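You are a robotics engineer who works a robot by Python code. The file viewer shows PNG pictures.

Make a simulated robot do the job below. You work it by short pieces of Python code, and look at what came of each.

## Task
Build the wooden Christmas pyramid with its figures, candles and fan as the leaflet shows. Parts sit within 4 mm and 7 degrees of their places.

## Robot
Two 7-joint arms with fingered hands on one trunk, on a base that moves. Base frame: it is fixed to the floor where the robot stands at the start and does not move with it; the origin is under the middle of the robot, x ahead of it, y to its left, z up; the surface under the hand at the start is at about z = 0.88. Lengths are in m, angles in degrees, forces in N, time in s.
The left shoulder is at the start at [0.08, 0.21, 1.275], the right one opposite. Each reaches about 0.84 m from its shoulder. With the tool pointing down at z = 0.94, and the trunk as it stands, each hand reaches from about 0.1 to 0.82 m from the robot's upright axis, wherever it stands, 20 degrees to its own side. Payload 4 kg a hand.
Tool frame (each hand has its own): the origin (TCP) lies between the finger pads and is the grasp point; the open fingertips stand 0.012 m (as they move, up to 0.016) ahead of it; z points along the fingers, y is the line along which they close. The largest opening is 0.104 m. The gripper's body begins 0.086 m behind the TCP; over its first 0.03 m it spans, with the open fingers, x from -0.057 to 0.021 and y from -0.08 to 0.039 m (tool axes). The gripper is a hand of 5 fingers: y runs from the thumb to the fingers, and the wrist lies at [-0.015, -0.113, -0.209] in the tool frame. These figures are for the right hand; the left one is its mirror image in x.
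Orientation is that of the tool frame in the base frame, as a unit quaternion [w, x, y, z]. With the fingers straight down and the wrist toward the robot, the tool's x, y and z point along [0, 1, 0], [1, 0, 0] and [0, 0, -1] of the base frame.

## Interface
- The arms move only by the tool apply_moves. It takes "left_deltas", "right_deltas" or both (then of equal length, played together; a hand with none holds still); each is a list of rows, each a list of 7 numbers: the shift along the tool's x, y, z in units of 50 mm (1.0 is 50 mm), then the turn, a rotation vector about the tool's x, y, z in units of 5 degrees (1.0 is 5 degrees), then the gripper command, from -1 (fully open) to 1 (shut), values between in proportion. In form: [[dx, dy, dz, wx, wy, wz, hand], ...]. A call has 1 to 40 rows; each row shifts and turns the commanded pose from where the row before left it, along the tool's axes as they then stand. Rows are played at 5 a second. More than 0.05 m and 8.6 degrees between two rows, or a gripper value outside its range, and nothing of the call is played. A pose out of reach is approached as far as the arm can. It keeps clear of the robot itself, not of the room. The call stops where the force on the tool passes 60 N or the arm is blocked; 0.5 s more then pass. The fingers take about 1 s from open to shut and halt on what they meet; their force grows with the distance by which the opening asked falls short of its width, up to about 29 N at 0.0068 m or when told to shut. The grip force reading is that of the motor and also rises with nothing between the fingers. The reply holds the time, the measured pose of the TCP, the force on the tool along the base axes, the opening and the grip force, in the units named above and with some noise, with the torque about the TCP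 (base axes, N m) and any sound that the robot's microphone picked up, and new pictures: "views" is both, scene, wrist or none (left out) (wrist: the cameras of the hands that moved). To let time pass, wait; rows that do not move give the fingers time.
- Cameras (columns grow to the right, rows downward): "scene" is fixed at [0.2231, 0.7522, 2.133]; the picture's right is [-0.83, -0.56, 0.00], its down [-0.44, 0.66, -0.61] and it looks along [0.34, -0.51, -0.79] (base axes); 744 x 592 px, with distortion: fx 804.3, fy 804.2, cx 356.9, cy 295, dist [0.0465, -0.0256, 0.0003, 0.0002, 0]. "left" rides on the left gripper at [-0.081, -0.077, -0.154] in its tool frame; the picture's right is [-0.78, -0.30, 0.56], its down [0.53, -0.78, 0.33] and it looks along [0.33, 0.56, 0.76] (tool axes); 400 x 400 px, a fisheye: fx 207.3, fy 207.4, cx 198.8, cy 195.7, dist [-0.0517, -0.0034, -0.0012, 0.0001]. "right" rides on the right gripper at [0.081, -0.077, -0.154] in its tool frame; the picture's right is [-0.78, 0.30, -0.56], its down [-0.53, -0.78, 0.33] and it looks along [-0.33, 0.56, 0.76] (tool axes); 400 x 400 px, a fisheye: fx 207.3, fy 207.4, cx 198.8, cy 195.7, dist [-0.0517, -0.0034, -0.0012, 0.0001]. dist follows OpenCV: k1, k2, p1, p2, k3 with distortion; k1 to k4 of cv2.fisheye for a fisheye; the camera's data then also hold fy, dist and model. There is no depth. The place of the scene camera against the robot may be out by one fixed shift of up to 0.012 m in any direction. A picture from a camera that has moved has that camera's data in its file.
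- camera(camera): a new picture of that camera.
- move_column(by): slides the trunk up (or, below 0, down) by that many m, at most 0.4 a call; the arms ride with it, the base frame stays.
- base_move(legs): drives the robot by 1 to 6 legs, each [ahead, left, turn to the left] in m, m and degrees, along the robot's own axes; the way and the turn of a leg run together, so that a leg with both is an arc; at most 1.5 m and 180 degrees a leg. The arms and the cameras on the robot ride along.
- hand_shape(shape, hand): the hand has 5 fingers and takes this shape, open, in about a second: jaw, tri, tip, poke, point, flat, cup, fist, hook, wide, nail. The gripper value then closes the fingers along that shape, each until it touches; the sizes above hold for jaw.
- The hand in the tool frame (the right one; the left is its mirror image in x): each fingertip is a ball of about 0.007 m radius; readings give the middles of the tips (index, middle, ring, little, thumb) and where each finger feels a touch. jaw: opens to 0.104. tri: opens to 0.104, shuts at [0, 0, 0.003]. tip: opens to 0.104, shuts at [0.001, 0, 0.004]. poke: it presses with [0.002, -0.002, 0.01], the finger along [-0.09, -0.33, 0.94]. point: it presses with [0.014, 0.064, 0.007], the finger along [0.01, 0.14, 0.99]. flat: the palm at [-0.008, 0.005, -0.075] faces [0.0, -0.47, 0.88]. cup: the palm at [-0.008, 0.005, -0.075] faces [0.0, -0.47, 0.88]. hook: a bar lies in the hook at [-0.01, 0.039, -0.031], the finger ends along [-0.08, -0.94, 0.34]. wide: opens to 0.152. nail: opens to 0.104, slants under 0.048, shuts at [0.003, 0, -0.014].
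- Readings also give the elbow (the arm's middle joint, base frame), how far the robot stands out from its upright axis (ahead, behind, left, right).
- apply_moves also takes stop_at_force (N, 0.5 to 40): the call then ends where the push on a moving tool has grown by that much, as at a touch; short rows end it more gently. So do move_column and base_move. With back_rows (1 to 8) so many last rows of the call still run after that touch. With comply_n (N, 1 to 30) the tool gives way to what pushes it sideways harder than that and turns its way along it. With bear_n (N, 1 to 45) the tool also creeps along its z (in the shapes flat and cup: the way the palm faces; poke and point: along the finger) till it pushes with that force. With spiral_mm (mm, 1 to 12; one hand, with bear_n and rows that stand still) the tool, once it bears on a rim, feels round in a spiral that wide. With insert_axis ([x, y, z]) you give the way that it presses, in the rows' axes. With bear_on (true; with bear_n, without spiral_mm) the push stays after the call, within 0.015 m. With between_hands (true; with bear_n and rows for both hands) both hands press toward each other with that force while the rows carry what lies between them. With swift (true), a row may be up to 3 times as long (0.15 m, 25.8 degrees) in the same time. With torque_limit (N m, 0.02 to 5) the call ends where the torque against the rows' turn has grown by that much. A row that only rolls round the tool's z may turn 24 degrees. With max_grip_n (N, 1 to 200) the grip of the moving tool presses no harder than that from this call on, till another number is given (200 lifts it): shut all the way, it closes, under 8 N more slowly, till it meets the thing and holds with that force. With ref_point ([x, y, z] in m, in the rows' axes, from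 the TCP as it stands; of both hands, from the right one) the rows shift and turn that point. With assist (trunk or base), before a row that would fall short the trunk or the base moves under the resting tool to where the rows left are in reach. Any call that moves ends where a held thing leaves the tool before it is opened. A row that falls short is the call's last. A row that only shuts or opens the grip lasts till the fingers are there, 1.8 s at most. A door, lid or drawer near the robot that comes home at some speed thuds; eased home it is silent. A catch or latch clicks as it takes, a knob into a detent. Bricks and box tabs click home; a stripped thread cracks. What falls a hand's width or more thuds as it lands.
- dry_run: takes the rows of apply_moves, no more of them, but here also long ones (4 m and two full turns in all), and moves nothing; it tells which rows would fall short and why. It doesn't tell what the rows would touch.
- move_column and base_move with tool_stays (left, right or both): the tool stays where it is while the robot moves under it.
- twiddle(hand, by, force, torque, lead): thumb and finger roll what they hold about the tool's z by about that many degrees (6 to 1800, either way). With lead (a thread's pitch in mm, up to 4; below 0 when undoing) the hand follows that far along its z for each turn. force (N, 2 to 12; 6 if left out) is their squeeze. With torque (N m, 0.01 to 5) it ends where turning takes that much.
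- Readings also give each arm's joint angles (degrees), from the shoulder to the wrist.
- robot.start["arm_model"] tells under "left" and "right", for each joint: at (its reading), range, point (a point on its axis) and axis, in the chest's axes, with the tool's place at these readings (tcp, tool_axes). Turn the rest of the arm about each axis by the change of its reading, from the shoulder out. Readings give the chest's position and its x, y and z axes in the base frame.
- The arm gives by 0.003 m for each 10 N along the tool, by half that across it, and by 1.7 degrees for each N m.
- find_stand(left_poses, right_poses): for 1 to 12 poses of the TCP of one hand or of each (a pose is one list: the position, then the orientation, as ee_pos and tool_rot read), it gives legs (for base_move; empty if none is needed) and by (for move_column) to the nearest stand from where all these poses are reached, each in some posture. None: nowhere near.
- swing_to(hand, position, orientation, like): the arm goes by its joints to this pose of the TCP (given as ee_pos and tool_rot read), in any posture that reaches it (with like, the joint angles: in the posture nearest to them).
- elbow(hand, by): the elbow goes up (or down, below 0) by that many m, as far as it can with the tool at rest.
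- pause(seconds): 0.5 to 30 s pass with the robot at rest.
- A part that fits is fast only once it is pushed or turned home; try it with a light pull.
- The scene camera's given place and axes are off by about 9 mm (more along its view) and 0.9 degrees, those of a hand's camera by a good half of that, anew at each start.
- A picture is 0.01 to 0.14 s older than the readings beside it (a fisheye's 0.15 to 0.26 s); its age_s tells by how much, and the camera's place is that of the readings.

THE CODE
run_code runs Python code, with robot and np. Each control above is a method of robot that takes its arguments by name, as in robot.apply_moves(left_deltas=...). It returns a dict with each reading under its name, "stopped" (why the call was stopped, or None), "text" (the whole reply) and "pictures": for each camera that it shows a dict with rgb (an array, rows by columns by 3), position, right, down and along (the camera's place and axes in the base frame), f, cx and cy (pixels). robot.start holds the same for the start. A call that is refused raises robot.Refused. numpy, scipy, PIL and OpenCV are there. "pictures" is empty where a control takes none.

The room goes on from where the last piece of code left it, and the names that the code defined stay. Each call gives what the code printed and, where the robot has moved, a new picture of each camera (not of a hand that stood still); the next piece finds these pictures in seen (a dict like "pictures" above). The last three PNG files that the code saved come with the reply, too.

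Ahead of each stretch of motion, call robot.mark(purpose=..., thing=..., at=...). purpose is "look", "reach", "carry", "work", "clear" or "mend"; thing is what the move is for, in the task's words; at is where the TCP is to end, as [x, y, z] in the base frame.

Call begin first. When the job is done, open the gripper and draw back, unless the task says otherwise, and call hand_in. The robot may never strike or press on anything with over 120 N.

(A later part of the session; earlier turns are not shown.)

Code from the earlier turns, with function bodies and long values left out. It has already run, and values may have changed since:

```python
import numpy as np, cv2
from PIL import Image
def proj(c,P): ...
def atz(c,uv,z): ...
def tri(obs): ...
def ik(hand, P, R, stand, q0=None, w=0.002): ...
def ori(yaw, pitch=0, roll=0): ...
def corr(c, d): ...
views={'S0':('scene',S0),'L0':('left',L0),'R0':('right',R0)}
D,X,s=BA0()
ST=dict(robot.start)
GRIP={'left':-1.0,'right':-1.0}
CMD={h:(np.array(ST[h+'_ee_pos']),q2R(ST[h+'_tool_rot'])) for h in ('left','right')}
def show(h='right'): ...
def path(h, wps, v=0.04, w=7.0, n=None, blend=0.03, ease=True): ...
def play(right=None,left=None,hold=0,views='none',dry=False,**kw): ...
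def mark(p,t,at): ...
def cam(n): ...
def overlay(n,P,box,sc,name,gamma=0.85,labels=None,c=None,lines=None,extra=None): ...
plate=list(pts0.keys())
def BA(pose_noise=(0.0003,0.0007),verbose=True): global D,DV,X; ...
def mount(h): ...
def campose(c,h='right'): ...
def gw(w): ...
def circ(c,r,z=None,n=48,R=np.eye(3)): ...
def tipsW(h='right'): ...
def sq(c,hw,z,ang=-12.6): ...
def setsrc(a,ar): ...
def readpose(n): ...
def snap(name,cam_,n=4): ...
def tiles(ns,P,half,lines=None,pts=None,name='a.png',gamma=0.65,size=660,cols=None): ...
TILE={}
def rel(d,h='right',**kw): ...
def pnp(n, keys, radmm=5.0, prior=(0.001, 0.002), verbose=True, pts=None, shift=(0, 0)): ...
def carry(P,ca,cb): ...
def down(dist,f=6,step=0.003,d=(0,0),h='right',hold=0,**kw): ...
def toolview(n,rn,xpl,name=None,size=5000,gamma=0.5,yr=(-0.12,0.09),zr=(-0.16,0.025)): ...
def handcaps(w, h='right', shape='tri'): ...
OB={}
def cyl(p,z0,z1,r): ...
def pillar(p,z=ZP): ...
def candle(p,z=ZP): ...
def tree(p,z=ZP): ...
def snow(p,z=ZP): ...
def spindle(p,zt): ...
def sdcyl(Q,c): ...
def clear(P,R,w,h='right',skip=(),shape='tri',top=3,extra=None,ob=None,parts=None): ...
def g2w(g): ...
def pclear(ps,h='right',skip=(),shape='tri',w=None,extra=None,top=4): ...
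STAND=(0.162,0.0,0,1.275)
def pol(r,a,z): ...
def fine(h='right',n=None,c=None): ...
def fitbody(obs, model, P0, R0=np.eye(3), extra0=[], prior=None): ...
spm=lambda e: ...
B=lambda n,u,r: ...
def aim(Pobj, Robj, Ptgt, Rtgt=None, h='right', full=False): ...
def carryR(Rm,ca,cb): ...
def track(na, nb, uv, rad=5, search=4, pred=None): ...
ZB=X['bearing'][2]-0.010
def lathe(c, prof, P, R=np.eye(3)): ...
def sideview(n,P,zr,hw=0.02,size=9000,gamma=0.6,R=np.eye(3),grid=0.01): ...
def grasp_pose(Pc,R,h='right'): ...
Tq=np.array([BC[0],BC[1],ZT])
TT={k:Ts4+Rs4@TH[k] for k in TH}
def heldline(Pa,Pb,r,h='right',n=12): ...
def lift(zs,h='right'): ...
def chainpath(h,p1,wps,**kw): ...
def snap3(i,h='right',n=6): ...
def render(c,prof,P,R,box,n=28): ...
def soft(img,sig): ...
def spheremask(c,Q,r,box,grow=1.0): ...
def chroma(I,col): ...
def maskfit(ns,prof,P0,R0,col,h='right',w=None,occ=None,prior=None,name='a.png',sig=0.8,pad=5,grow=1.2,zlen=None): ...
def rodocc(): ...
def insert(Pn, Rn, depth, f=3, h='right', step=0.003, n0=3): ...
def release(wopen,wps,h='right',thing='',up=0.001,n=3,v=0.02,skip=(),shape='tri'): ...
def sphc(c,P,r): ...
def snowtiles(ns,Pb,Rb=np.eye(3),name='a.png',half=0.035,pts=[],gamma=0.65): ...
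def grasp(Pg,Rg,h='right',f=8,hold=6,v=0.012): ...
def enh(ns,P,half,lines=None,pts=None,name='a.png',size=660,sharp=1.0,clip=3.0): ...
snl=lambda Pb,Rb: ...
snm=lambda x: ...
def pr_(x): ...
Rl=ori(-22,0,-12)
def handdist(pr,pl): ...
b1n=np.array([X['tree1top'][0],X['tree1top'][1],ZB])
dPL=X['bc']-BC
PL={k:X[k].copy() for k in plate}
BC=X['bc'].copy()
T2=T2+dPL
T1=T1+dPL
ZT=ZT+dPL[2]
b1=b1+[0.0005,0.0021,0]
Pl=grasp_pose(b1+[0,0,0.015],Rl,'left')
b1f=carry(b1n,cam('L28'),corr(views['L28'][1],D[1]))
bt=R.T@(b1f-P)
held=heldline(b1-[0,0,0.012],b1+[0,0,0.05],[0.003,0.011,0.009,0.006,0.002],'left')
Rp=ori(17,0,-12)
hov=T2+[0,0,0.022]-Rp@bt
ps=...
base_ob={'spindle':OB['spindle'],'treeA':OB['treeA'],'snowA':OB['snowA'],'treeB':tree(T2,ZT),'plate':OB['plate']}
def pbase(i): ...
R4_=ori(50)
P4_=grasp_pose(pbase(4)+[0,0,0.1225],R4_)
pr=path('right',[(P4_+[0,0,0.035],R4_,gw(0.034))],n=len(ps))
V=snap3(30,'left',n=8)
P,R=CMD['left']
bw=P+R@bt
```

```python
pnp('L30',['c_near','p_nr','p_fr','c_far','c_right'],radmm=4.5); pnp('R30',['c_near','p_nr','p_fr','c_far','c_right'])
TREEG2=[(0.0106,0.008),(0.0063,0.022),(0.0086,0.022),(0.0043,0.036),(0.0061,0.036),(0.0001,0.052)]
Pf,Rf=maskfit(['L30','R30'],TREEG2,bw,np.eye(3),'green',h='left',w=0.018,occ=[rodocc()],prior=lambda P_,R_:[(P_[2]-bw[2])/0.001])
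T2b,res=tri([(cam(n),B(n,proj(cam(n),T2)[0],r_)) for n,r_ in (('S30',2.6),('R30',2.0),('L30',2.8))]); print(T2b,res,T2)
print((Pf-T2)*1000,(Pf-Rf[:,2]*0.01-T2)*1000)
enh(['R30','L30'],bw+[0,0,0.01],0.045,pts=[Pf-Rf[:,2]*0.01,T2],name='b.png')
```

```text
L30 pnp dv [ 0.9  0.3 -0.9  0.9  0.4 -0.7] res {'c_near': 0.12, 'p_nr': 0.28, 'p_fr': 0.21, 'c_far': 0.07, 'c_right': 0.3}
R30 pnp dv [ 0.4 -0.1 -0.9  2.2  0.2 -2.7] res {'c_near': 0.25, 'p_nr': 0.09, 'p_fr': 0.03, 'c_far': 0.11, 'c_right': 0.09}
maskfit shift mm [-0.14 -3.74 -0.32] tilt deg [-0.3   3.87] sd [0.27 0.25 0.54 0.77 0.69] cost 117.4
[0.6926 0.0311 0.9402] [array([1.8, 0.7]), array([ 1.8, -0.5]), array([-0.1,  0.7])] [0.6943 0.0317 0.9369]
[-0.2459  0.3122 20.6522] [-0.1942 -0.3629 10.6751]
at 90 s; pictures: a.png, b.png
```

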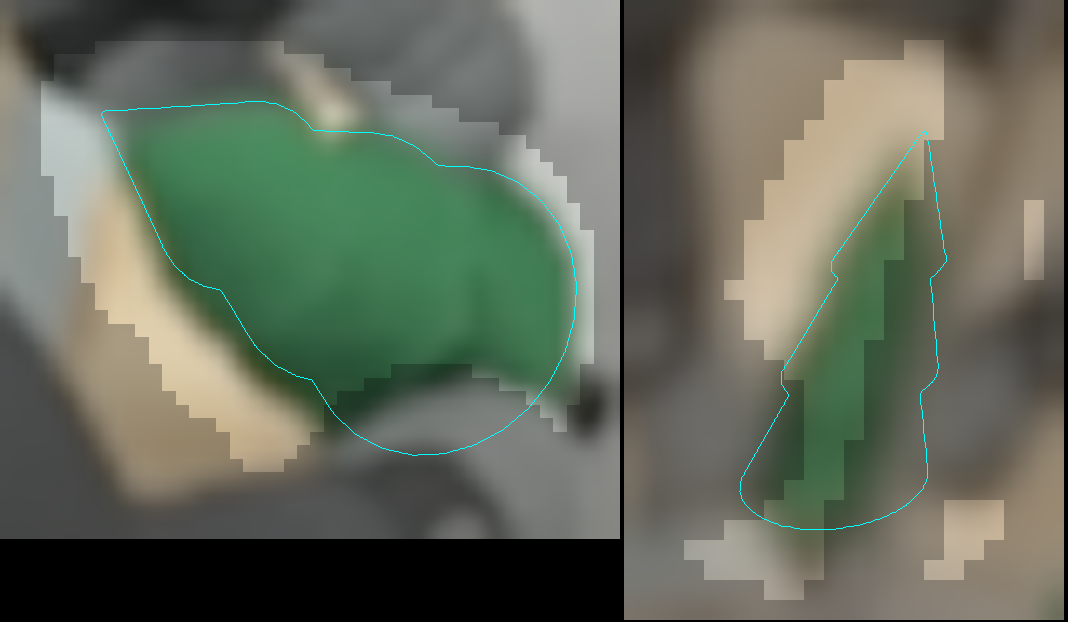

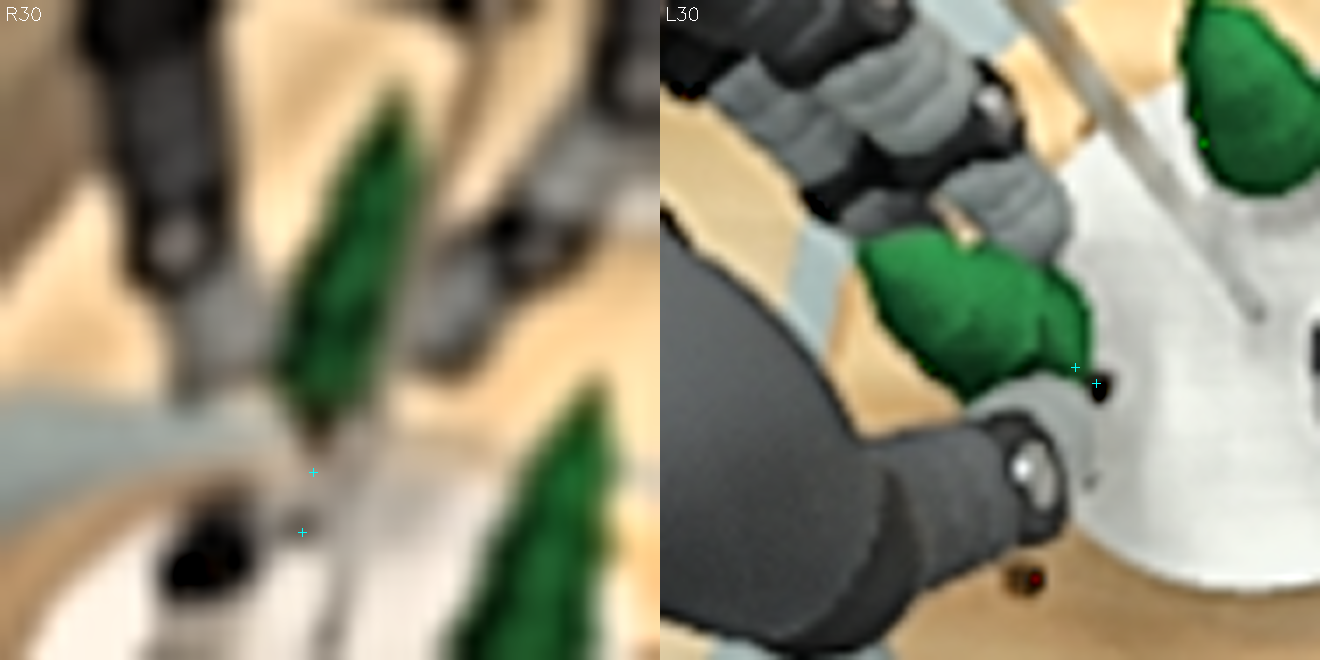

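```python
tipL=TILE['L30'](858-660,242); tipR=TILE['R30'](403,78)
Pa,Ra=maskfit(['L28'],TREEG2,b1n,np.eye(3),'green',h='left',prior=lambda P_,R_:[(P_[2]-ZB)/0.0003],name='b.png')
def pr2(P_,R_):
    t=P_+R_[:,2]*0.0515; return np.r_[(P_[2]-bw[2])/0.001,(proj(cam('L30'),t)[0]-tipL)/0.05,(proj(cam('R30'),t)[0]-tipR)/0.3]
Pf,Rf=maskfit(['L30','R30'],TREEG2,bw+[0,-0.002,0],np.eye(3),'green',h='left',w=0.018,occ=[rodocc()],prior=pr2)
print((Pf-T2)*1000,(Pf-Rf[:,2]*0.01-T2)*1000)
P,R=CMD['left']; print('hold centre in tool',R.T@(Pf+Rf[:,2]*0.015-P))
print('hole from L30',(atz(cam('L30'),TILE['L30'](1099-660,386),T2[2])-T2)*1000,'S30',(atz(cam('S30'),B('S30',proj(cam('S30'),T2)[0],2.2),T2[2])-T2)*1000)
```

```text
maskfit shift mm [-7.07 -1.18 15.51] tilt deg [-2.92 -0.17] sd [0.43 0.15 1.14 0.47 0.82] cost 87.2
maskfit shift mm [ 0.1  -1.42  0.41] tilt deg [-1.93  1.91] sd [0.26 0.24 0.51 0.53 0.41] cost 134.8
[-0.0022  0.637  21.3757] [ 0.3343  0.3038 11.387 ]
hold centre in tool [-0.0019  0.0006  0.0037]
hole from L30 [-0.535  -0.3905  0.    ] S30 [ 0.8414 -0.2559  0.    ]
at 90 s; pictures: b.png, a.png
```

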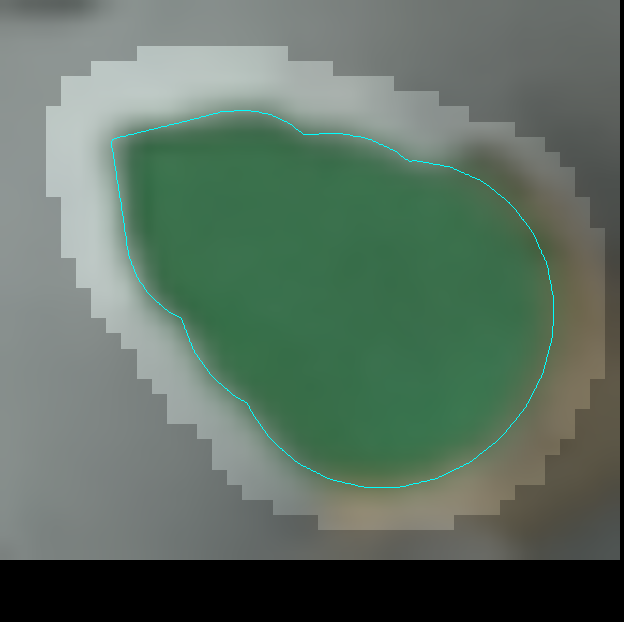

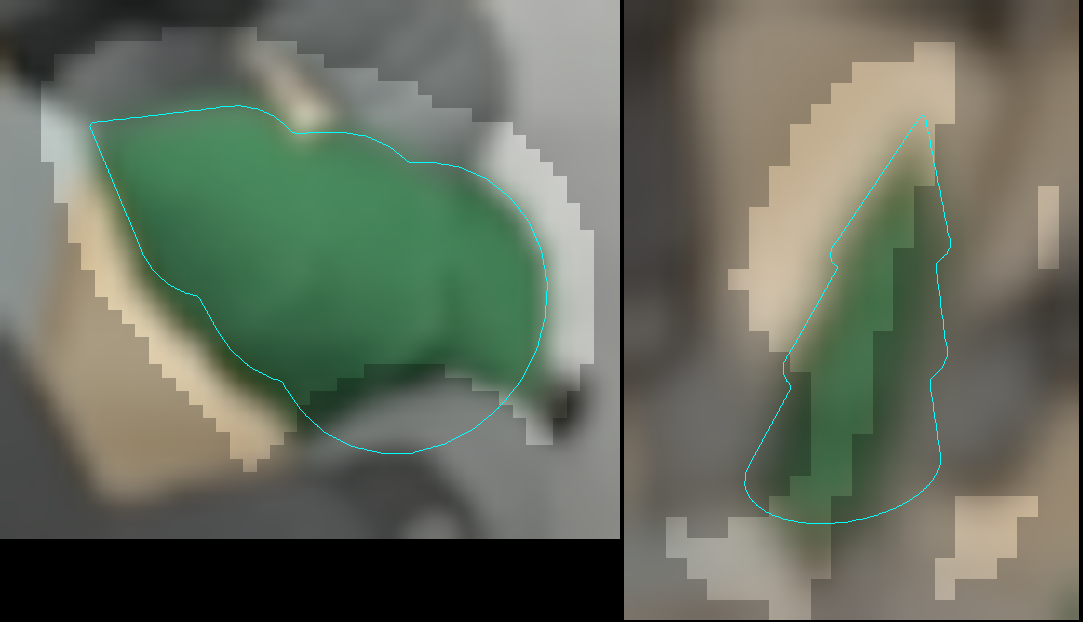

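```python
Pn,Rn=aim(Pf,Rf,T2+[0,0.0002,0.014],h='left')
insert(Pn,Rn,0.016,2.5,h='left')
V=snap3(31,'left',n=6)
pnp('L31',['c_near','p_nr','p_fr','c_far','c_right'],radmm=4.5); pnp('R31',['c_near','p_nr','p_fr','c_far','c_right'])
Pf2,Rf2=carry(Pf,cam('L30'),cam('L31')),carryR(Rf,cam('L30'),cam('L31')); print((Pf2-T2)*1000)
enh(['R31','L31'],T2+[0,0,0.02],0.05,pts=[T2+[0,0,0.052],T2],lines=[circ(T2+[0,0,0.008],0.011)],name='b.png')
```

```text
t 92.3 left P [0.6949 0.0309 0.9602] err mm [0. 0. 0.] rot err [0. 0. 0.] F [0.5, -0.3, 0.8] T [0.02, 0.01, 0.01] w 0.0169 gf 7.7 stopped stopped in row 10 (left hand): the force on the tool changed by as much as was asked; the commanded pose now lies on the row's line, as far along as the tool got
below aim mm 9.0 [[-0.009, 0.013, 0.0036], [0.0091, 0.0155, 0.0031], [0.0253, -0.004, -0.0662], [0.0375, -0.0056, -0.0707], [-0.0009, -0.0158, 0.0027]] [[-0.0061, 0.0086, 0.0039], [0.0071, 0.0106, 0.0038], None, None, [-0.0015, -0.0104, 0.003]]
fine left [0.6943 0.0302 0.9607] vs cmd mm [-0.6 -0.7  0.5] deg [-0.01  0.02 -0.06]
L31 pnp dv [-0.7  0.5  0.2  1.2 -0.7 -0.6] res {'c_near': 0.25, 'p_nr': 0.36, 'p_fr': 0.23, 'c_far': 0.05, 'c_right': 0.47}
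R31 pnp dv [ 0.2 -0.  -0.9  1.3  0.2 -1.8] res {'c_near': 0.17, 'p_nr': 0.03, 'p_fr': 0.05, 'c_far': 0.16, 'c_right': 0.06}
[ 1.6938 -1.63    5.2361]
at 92 s; pictures: scene, left, b.png
```

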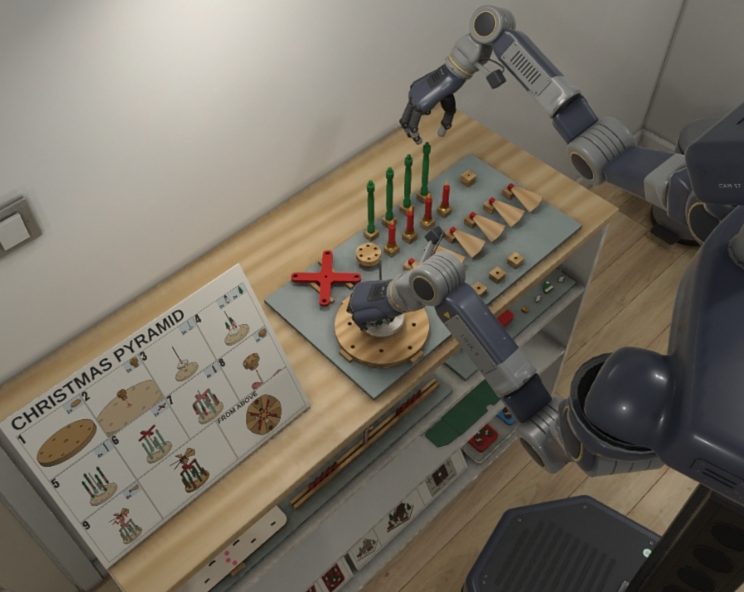

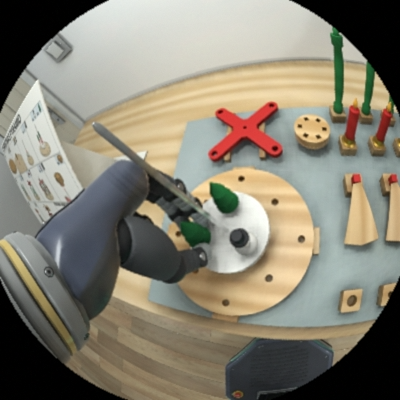

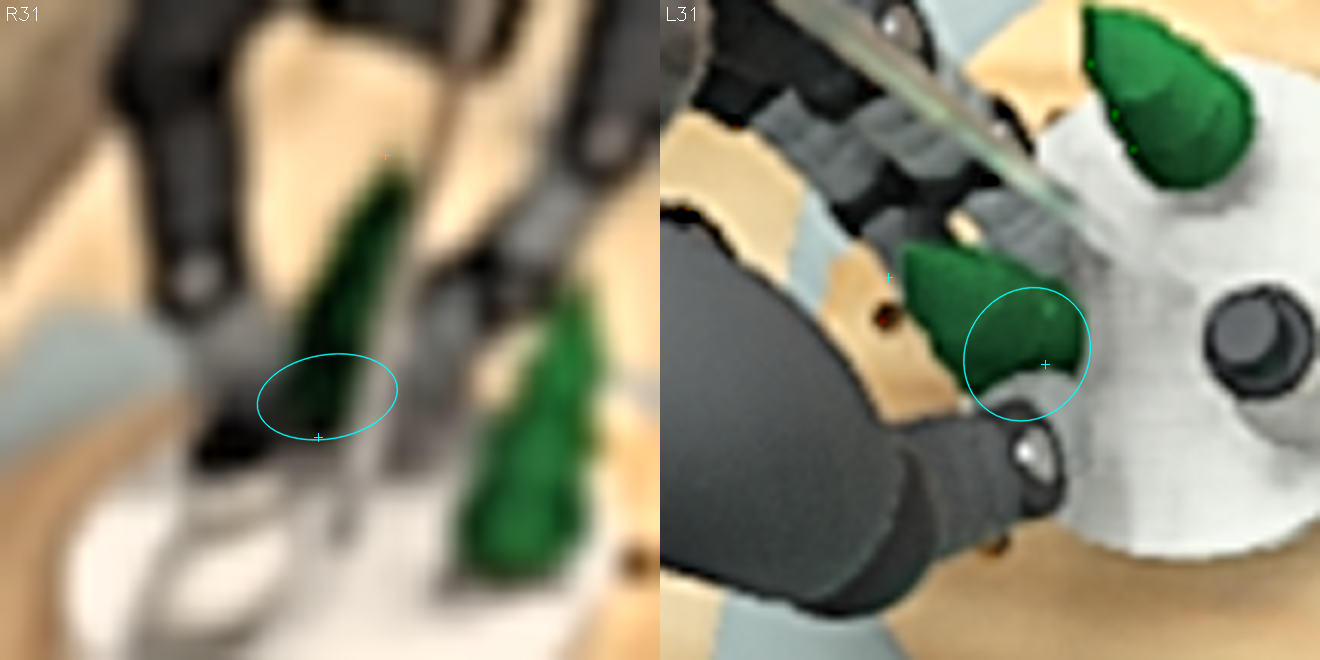

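```python
snap('L31','left',12); snap('R31','right',12); snap('S31','scene',8)
pnp('L31',['c_near','p_nr','p_fr','c_far','c_right','c_left'],radmm=4.5); pnp('R31',['c_near','p_nr','p_fr','c_far','c_right'])
P30,R30=readpose('L30'); P31,R31=readpose('L31'); print('hand moved',(P31-P30)*1000,'aimed',(Pn-P30)*1000, 'cam moved',(cam('L31')['position']-cam('L30')['position'])*1000)
a=[overlay(n,[],(150,190,280,290),7,None,gamma=0.6) for n in ('L30','L31')]
Image.fromarray(np.hstack(a)).save('a.png')
enh(['S30','S31'],Tq,0.06,lines=[circ(np.array([BC[0],BC[1],ZT]),0.042)],pts=[T2],name='b.png')
```

```text
L31 pnp dv [-0.7  0.5 -0.4  0.6 -2.  -1.1] res {'c_near': 0.6, 'p_nr': 0.08, 'p_fr': 0.26, 'c_far': 0.18, 'c_right': 0.33, 'c_left': 1.29}
R31 pnp dv [ 0.2 -0.  -0.9  1.3  0.2 -1.8] res {'c_near': 0.17, 'p_nr': 0.03, 'p_fr': 0.05, 'c_far': 0.15, 'c_right': 0.06}
hand moved [  1.7934  -4.9129 -15.7936] aimed [ 0.6186 -1.0476 -7.2399] cam moved [  7.1855  -8.485  -16.1192]
at 92 s; pictures: a.png, b.png
```

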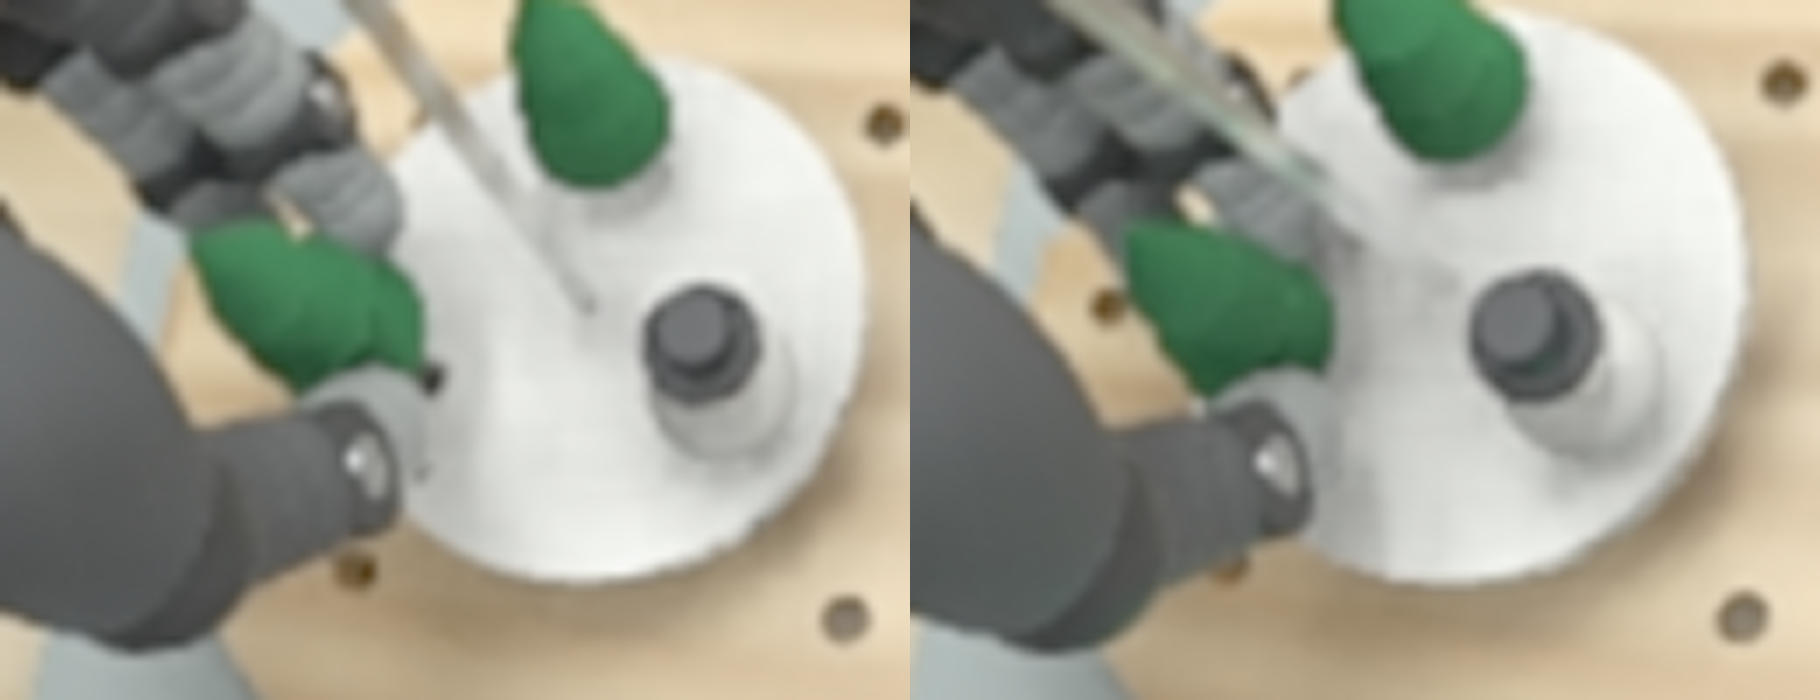

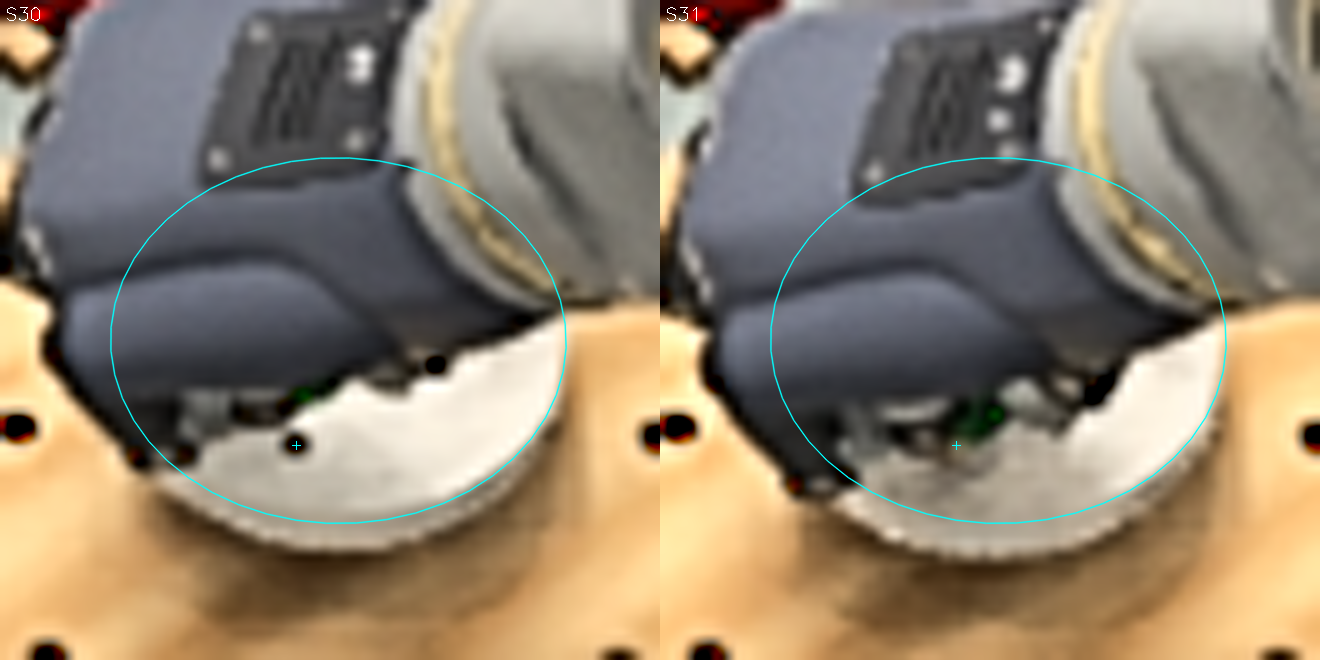

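```python
mark('mend','tree',CMD['left'][0]+[-0.001,0.003,-0.006])
P,R=CMD['left']
play(left=[(P+[0,0,0.003],R,1),(P+[-0.0005,0.0012,0.006],R,1),(P+[-0.001,0.0025,0.007],R,1)],hold=4); show('left'); print(ST['left_fingertips'],ST.get('left_touch'))
V=snap3(32,'left',n=12)
pnp('L32',['c_near','p_nr','p_fr','c_far','c_right'],radmm=4.5); pnp('R32',['c_near','p_nr','p_fr','c_far','c_right'])
Pf2,Rf2=carry(Pf,cam('L30'),cam('L32')),carryR(Rf,cam('L30'),cam('L32')); print((Pf2-T2)*1000)
enh(V,T2+[0,0,0.025],0.045,pts=[Pf2+Rf2[:,2]*0.052,Pf2-Rf2[:,2]*0.008,T2],lines=[circ(Pf2+Rf2[:,2]*0.008,0.0106,R=Rf2)],name='b.png')
enh(V,T2+[0,0,0.025],0.045,name='c.png')
```

```text
t 93.8 left P [0.6934 0.0322 0.9676] err mm [ 0.1 -0.5 -0.1] rot err [ 0.01 -0.02  0.06] F [0.6, -0.1, -0.1] T [-0.05, 0.0, -0.03] w 0.0168 gf 8.3 stopped None
[[-0.009, 0.013, 0.0036], [0.0091, 0.0155, 0.0031], [0.0253, -0.004, -0.0662], [0.0375, -0.0056, -0.0707], [-0.0009, -0.0158, 0.0027]] [[-0.0057, 0.0088, 0.0045], [0.007, 0.0093, 0.0042], None, None, [-0.0004, -0.0101, 0.0029]]
fine left [0.693  0.0319 0.9674] vs cmd mm [-0.3 -0.8 -0.3] deg [-0.02 -0.06 -0.01]
L32 pnp dv [-0.8  1.  -0.3  0.9 -0.9 -0.2] res {'c_near': 0.12, 'p_nr': 0.36, 'p_fr': 0.09, 'c_far': 0.16, 'c_right': 0.42}
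R32 pnp dv [ 0.2 -0.2 -0.7  2.   0.2 -2.1] res {'c_near': 0.24, 'p_nr': 0.01, 'p_fr': 0.01, 'c_far': 0.11, 'c_right': 0.05}
[-0.3062  0.0274 12.2671]
at 94 s; pictures: scene, left, b.png, c.png
```

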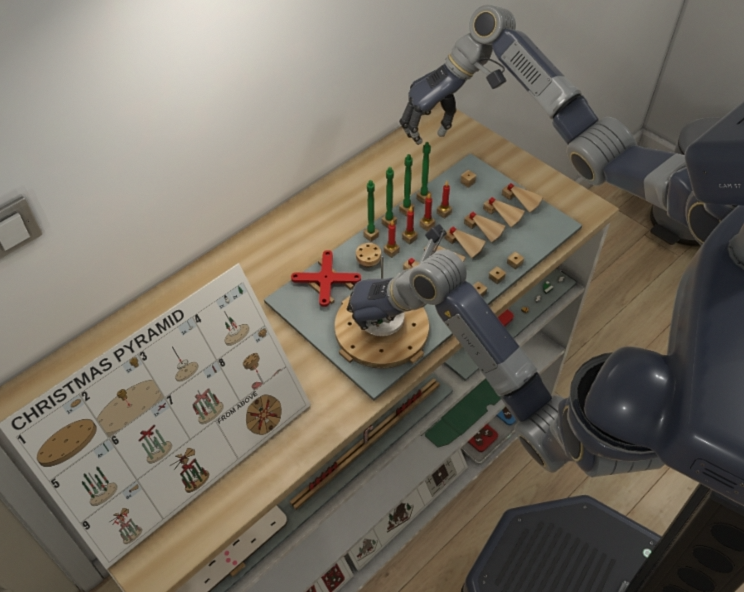

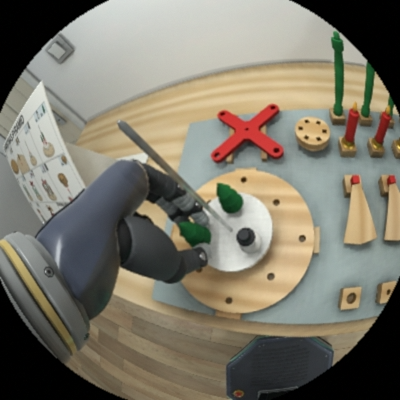

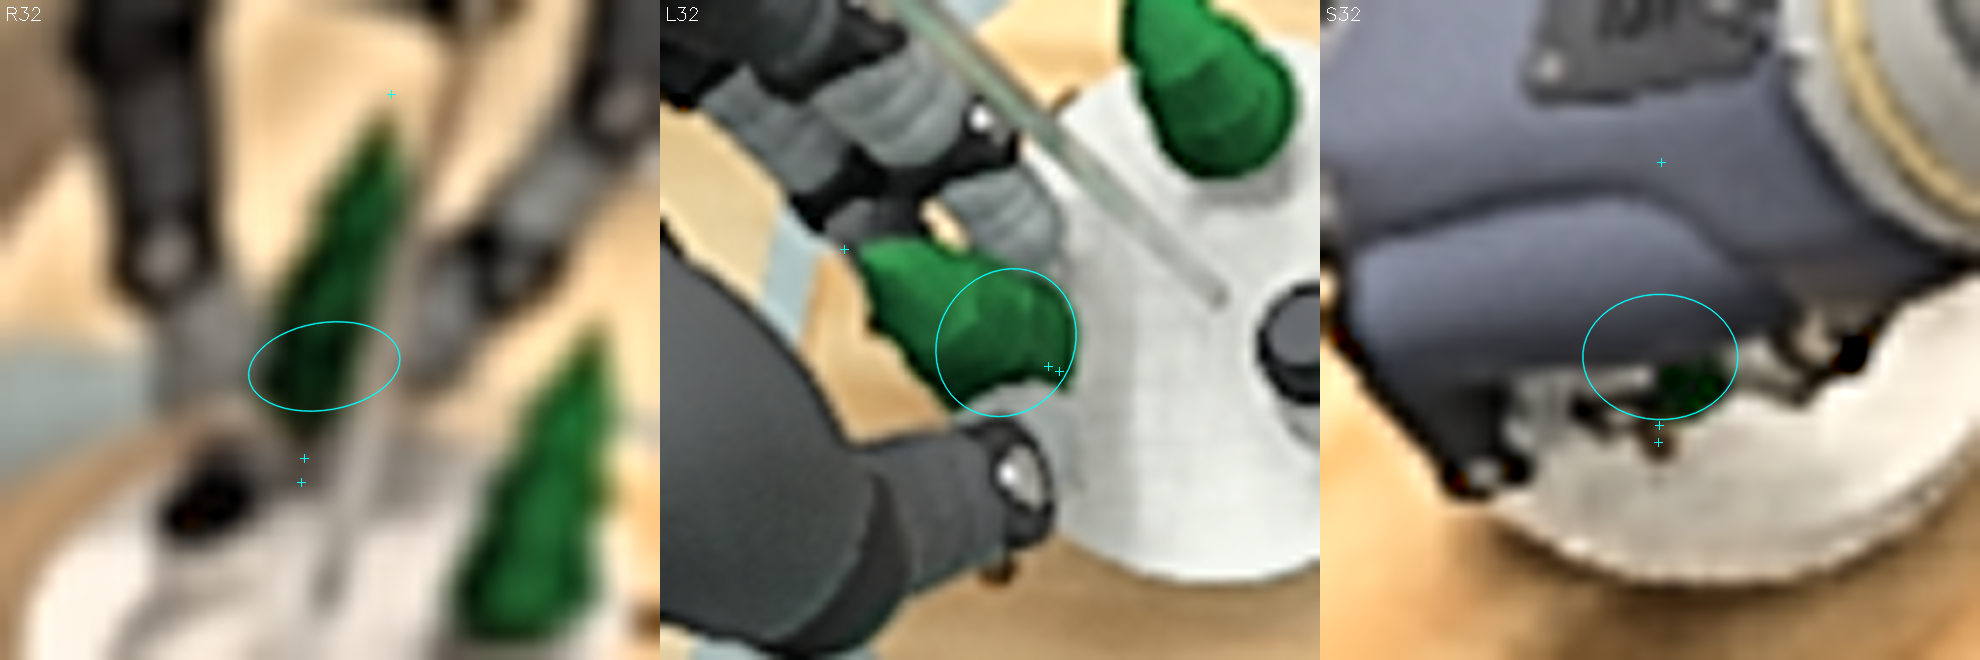

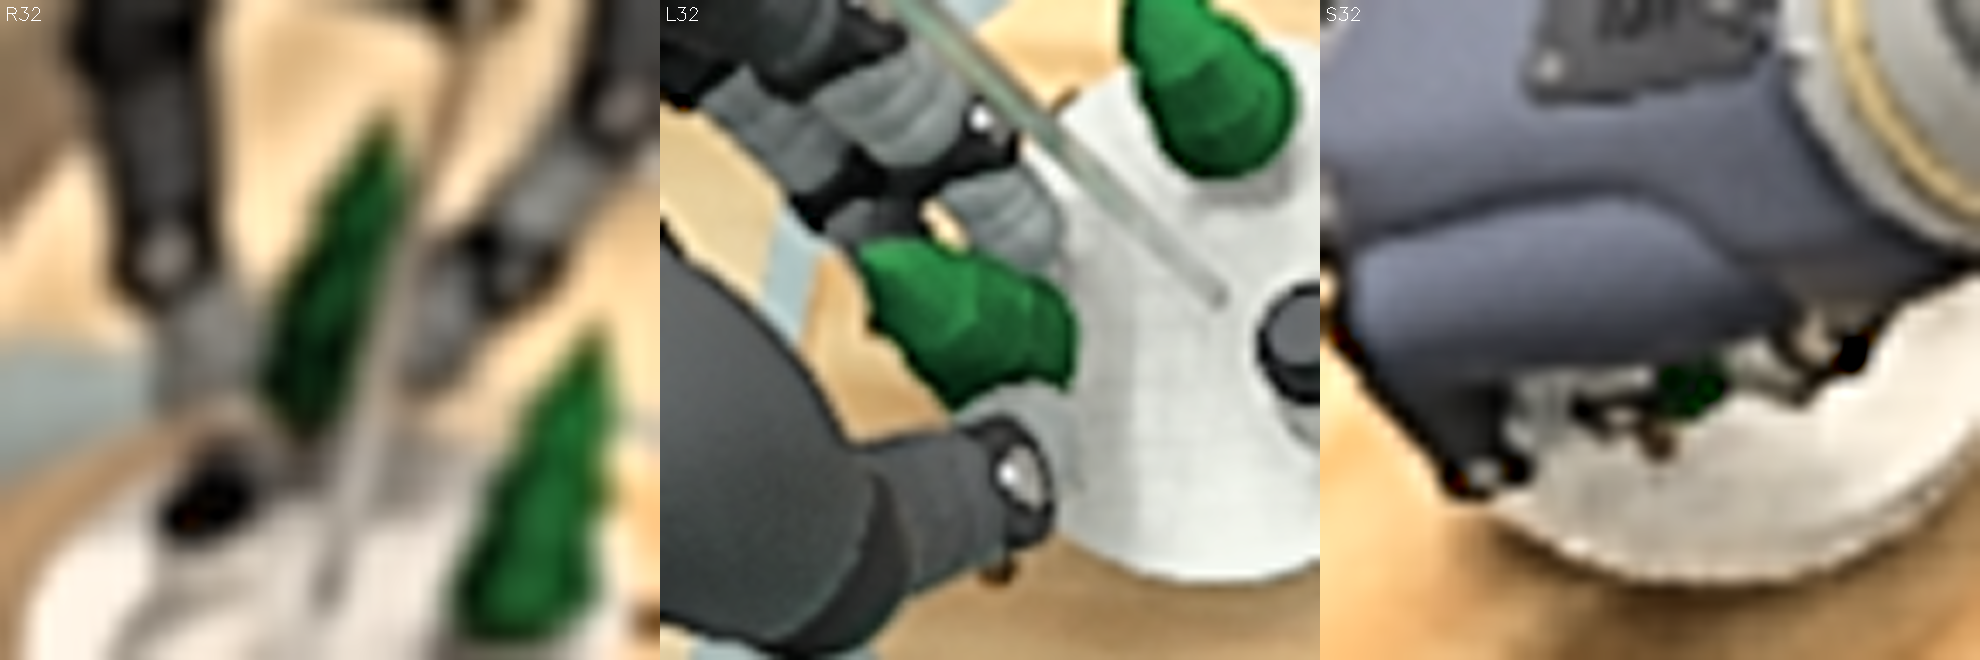

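```python
tipL=TILE['L32'](857-660,246); tipR=TILE['R32'](388,103)
def pr2(P_,R_):
    t=P_+R_[:,2]*0.0515; return np.r_[(P_[2]-Pf2[2])/0.0003,(proj(cam('L32'),t)[0]-tipL)/0.05,(proj(cam('R32'),t)[0]-tipR)/0.3]
Pf3,Rf3=maskfit(['L32','R32'],TREEG2,Pf2,Rf2,'green',h='left',w=0.018,occ=[rodocc()],prior=pr2)
off=Pf3-Rf3[:,2]*0.008-T2; print(off*1000,(Pf3-T2)*1000)
```

```text
maskfit shift mm [ 0.03  0.36 -0.01] tilt deg [ 0.12 -1.82] sd [0.22 0.21 0.27 0.4  0.43] cost 107.0
[-0.2935  0.6372  4.2576] [-0.2761  0.3831 12.2535]
at 94 s; pictures: a.png
```

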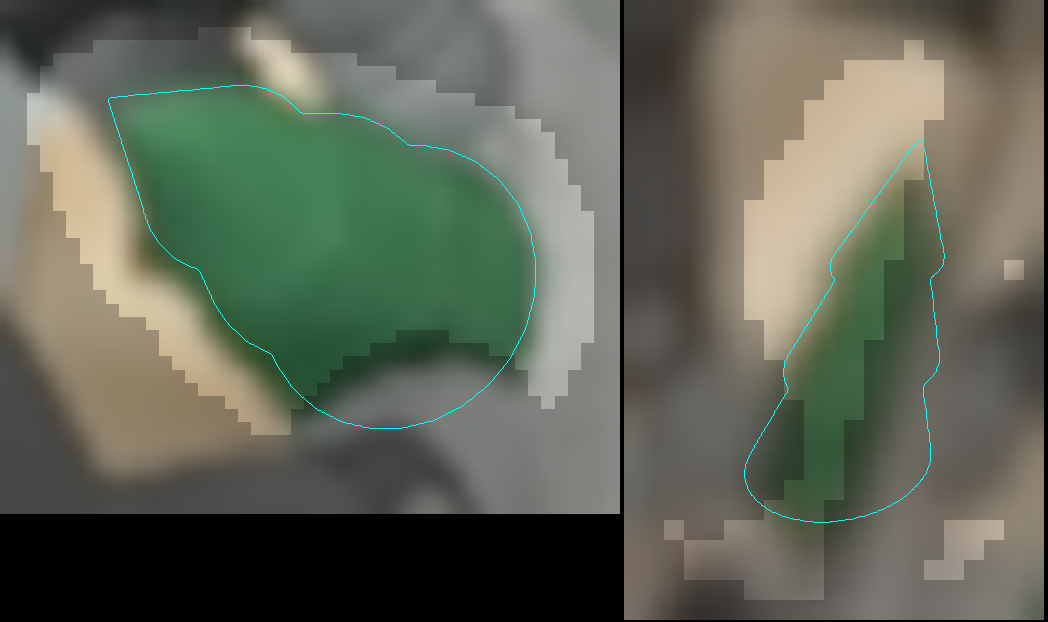

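```python
mark('carry','tree',CMD['left'][0]-[0,0,0.013])
r=down(0.015,f=2.5,step=0.002,h='left')
V=snap3(33,'left',n=6)
pnp('L33',['c_near','p_nr','p_fr','c_far','c_right'],radmm=4.5); pnp('R33',['c_near','p_nr','p_fr','c_far','c_right'])
Pf4,Rf4=carry(Pf3,cam('L32'),cam('L33')),carryR(Rf3,cam('L32'),cam('L33')); print((Pf4-T2)*1000)
enh(V,T2+[0,0,0.025],0.045,pts=[Pf4+Rf4[:,2]*0.052,T2],lines=[circ(Pf4+Rf4[:,2]*0.008,0.0106,R=Rf4)],name='b.png')
```

```text
t 95.7 left P [0.6928 0.0337 0.9532] err mm [-0.2  1.8  0.8] rot err [0.03 0.04 0.07] F [0.4, -0.4, 0.9] T [0.0, 0.03, -0.02] w 0.0175 gf 8.5 stopped None
went down mm 14.2 {}
fine left [0.6928 0.0335 0.9527] vs cmd mm [-0.2  1.6  0.3] deg [ 0.   -0.02  0.02]
L33 pnp dv [ 0.   0.1 -2.8  2.5 -0.1 -0.3] res {'c_near': 0.13, 'p_nr': 0.36, 'p_fr': 0.08, 'c_far': 0.17, 'c_right': 0.47}
R33 pnp dv [ 0.3 -0.2 -0.5  1.7  0.5 -2.4] res {'c_near': 0.28, 'p_nr': 0.03, 'p_fr': 0.03, 'c_far': 0.15, 'c_right': 0.08}
[-0.5482 -0.0006 -0.4335]
at 96 s; pictures: scene, left, b.png
```

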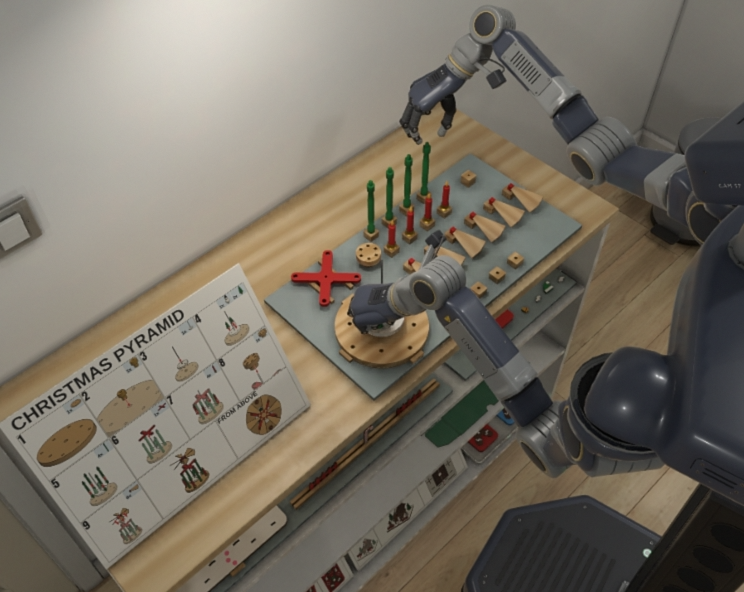

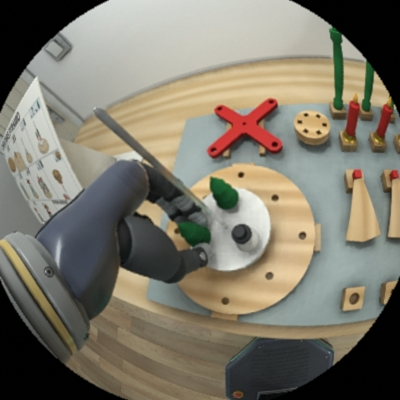

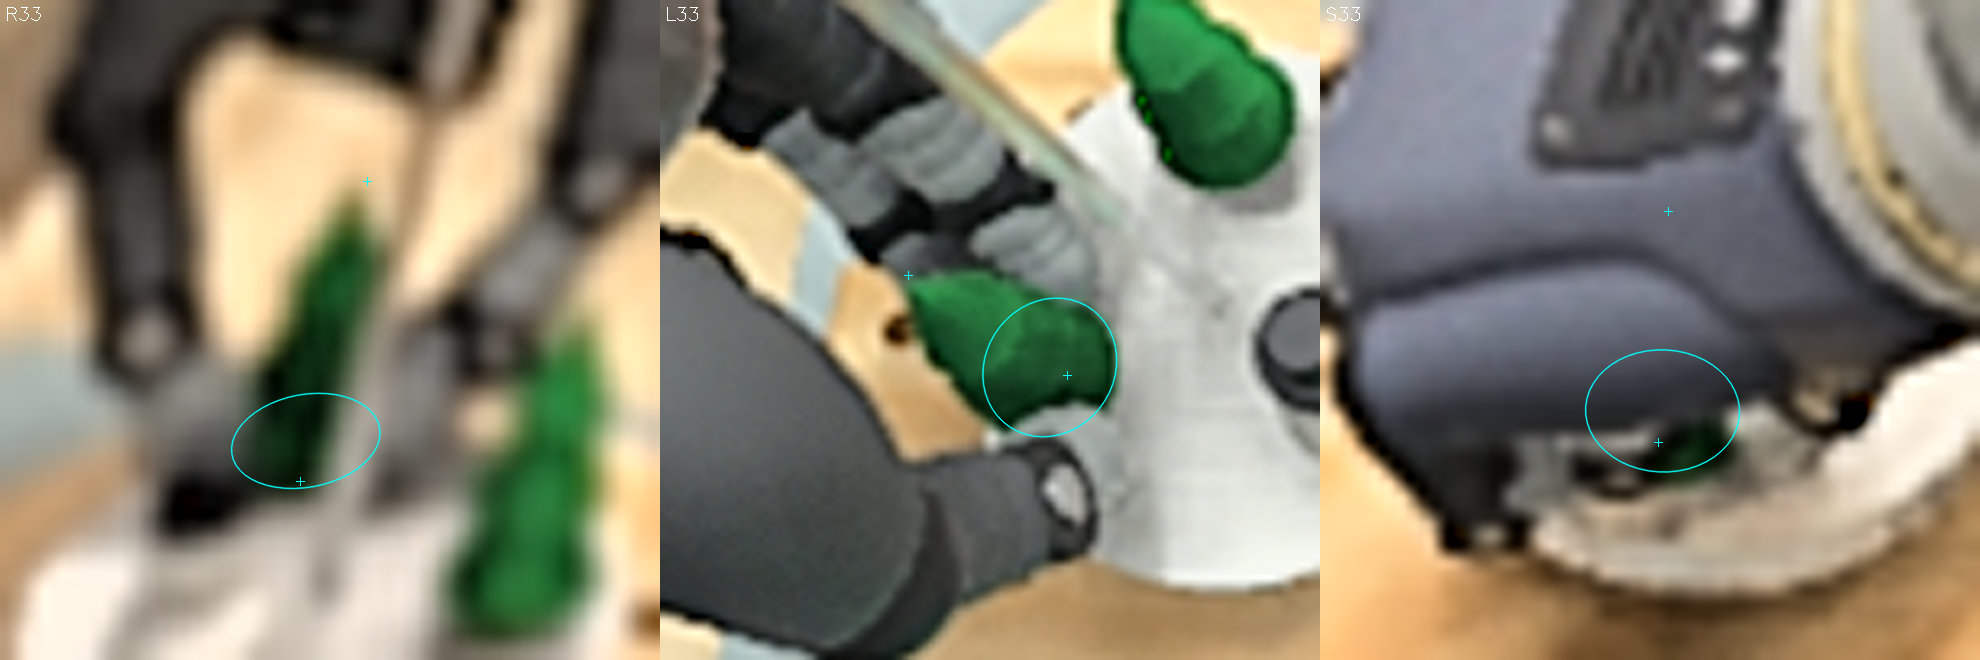

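```python
del OB['tree1']; OB['treeB']=tree(T2,ZT); OB['treeA']=tree(TT['t0']+dPL,ZT)
OB['leaflet']=[cyl((0.735+0.145*u,0.235-0.037*u+0.06*j+0.0,0),0.88,0.89+0.26*u,0.02) for u in np.linspace(0,1,8) for j in range(4)]
P,R=CMD['left']; PLobs=np.array([0.60,0.215,0.975]); RLobs=ori(-25,28)
g=gw(0.036); p1=[(P+[0,0,0.001],R,g)]*3
ps=chainpath('left',p1,[(P+[-0.001,0.002,0.02],R),(P+[-0.006,0.018,0.062],R),((0.65,0.13,1.02),ori(0,10,-6)),(PLobs,RLobs)],v=0.024,blend=0.025)
GRIP['left']=g; print(len(ps),pclear(ps,'left',top=6),clear(PLobs,RLobs,0.036,'left')); GRIP['left']=1; t=play(left=ps,dry=True); print(t[:200])
if 'every row' in t:
    mark('clear','tree',PLobs); play(left=ps,hold=2); show('left')
    V=snap3(34,'right',n=8); fine('left','L34')
    pnp('L34',['c_near','p_nr','p_nl','c_left','p_fl'])
    Tq=np.array([BC[0],BC[1],ZT])
    tiles(V,Tq+[0,0,0.03],0.09,lines=[circ(Tq,0.042),np.linspace(Tq,Tq+[0,0,0.161],9)],pts=list(PL.values()),name='b.png')
    PIL=[(0.0075,0),(0.0075,0.014),(0.0048,0.02),(0.006,0.04),(0.006,0.09),(0.0048,0.11),(0.0075,0.115),(0.0075,0.129),(0.0035,0.129),(0.0035,0.138),(0.0025,0.14)]
    tiles(['R34','S34'],pbase(4)+[0,0,0.12],0.05,lines=[circ(pbase(4)+[0,0,z],r_) for r_,z in ((0.0075,0.129),(0.0075,0.115),(0.0035,0.139),(0.0075,0))],pts=list(tipsW()[[0,1,4]]),size=800)
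```

```text
16 [(3.8, 'spindle', 'middle', 0), (6.2, 'treeB', 'index', 3), (15.1, 'treeA', 'index', 0), (24.0, 'snowA', 'thumb', 0), (33.6, 'plate', 'middle', 0), (63.8, 'table', 'thumb', 15)] [(63.8, 'table', 'thumb'), (118.3, 'leaflet', 'middle'), (134.6, 'plate', 'index')]
every row is in reach
left fingertips at the last pose, as now bent (base frame): [[0.609, 0.201, 0.978], [0.617, 0.217, 0.979], [0.579, 0.252, 1.032], [0.581, 0.264, 1.035], [0.588, 0.219, 0.965]]
t 99.6 left P [0.6018 0.2151 0.9755] err mm [1.8 0.1 0.5] rot err [0.21 0.22 0.38] F [0.0, -0.3, -0.2] T [-0.02, -0.01, -0.01] w 0.0365 gf 0.0 stopped None
fine right [ 0.8133 -0.3344  1.0684] vs cmd mm [ 0.1  1.2 -0. ] deg [ 0.01 -0.05 -0.04]
fine left [0.601  0.2156 0.9757] vs cmd mm [1.  0.6 0.7] deg [0.22 0.23 0.4 ]
L34 pnp dv [ 0.1  0.9 -1.6  0.4  1.   0.5] res {'c_near': 0.03, 'p_nr': 0.1, 'p_nl': 0.06, 'c_left': 0.06, 'p_fl': 0.09}
at 100 s; pictures: scene, left, b.png, a.png
```

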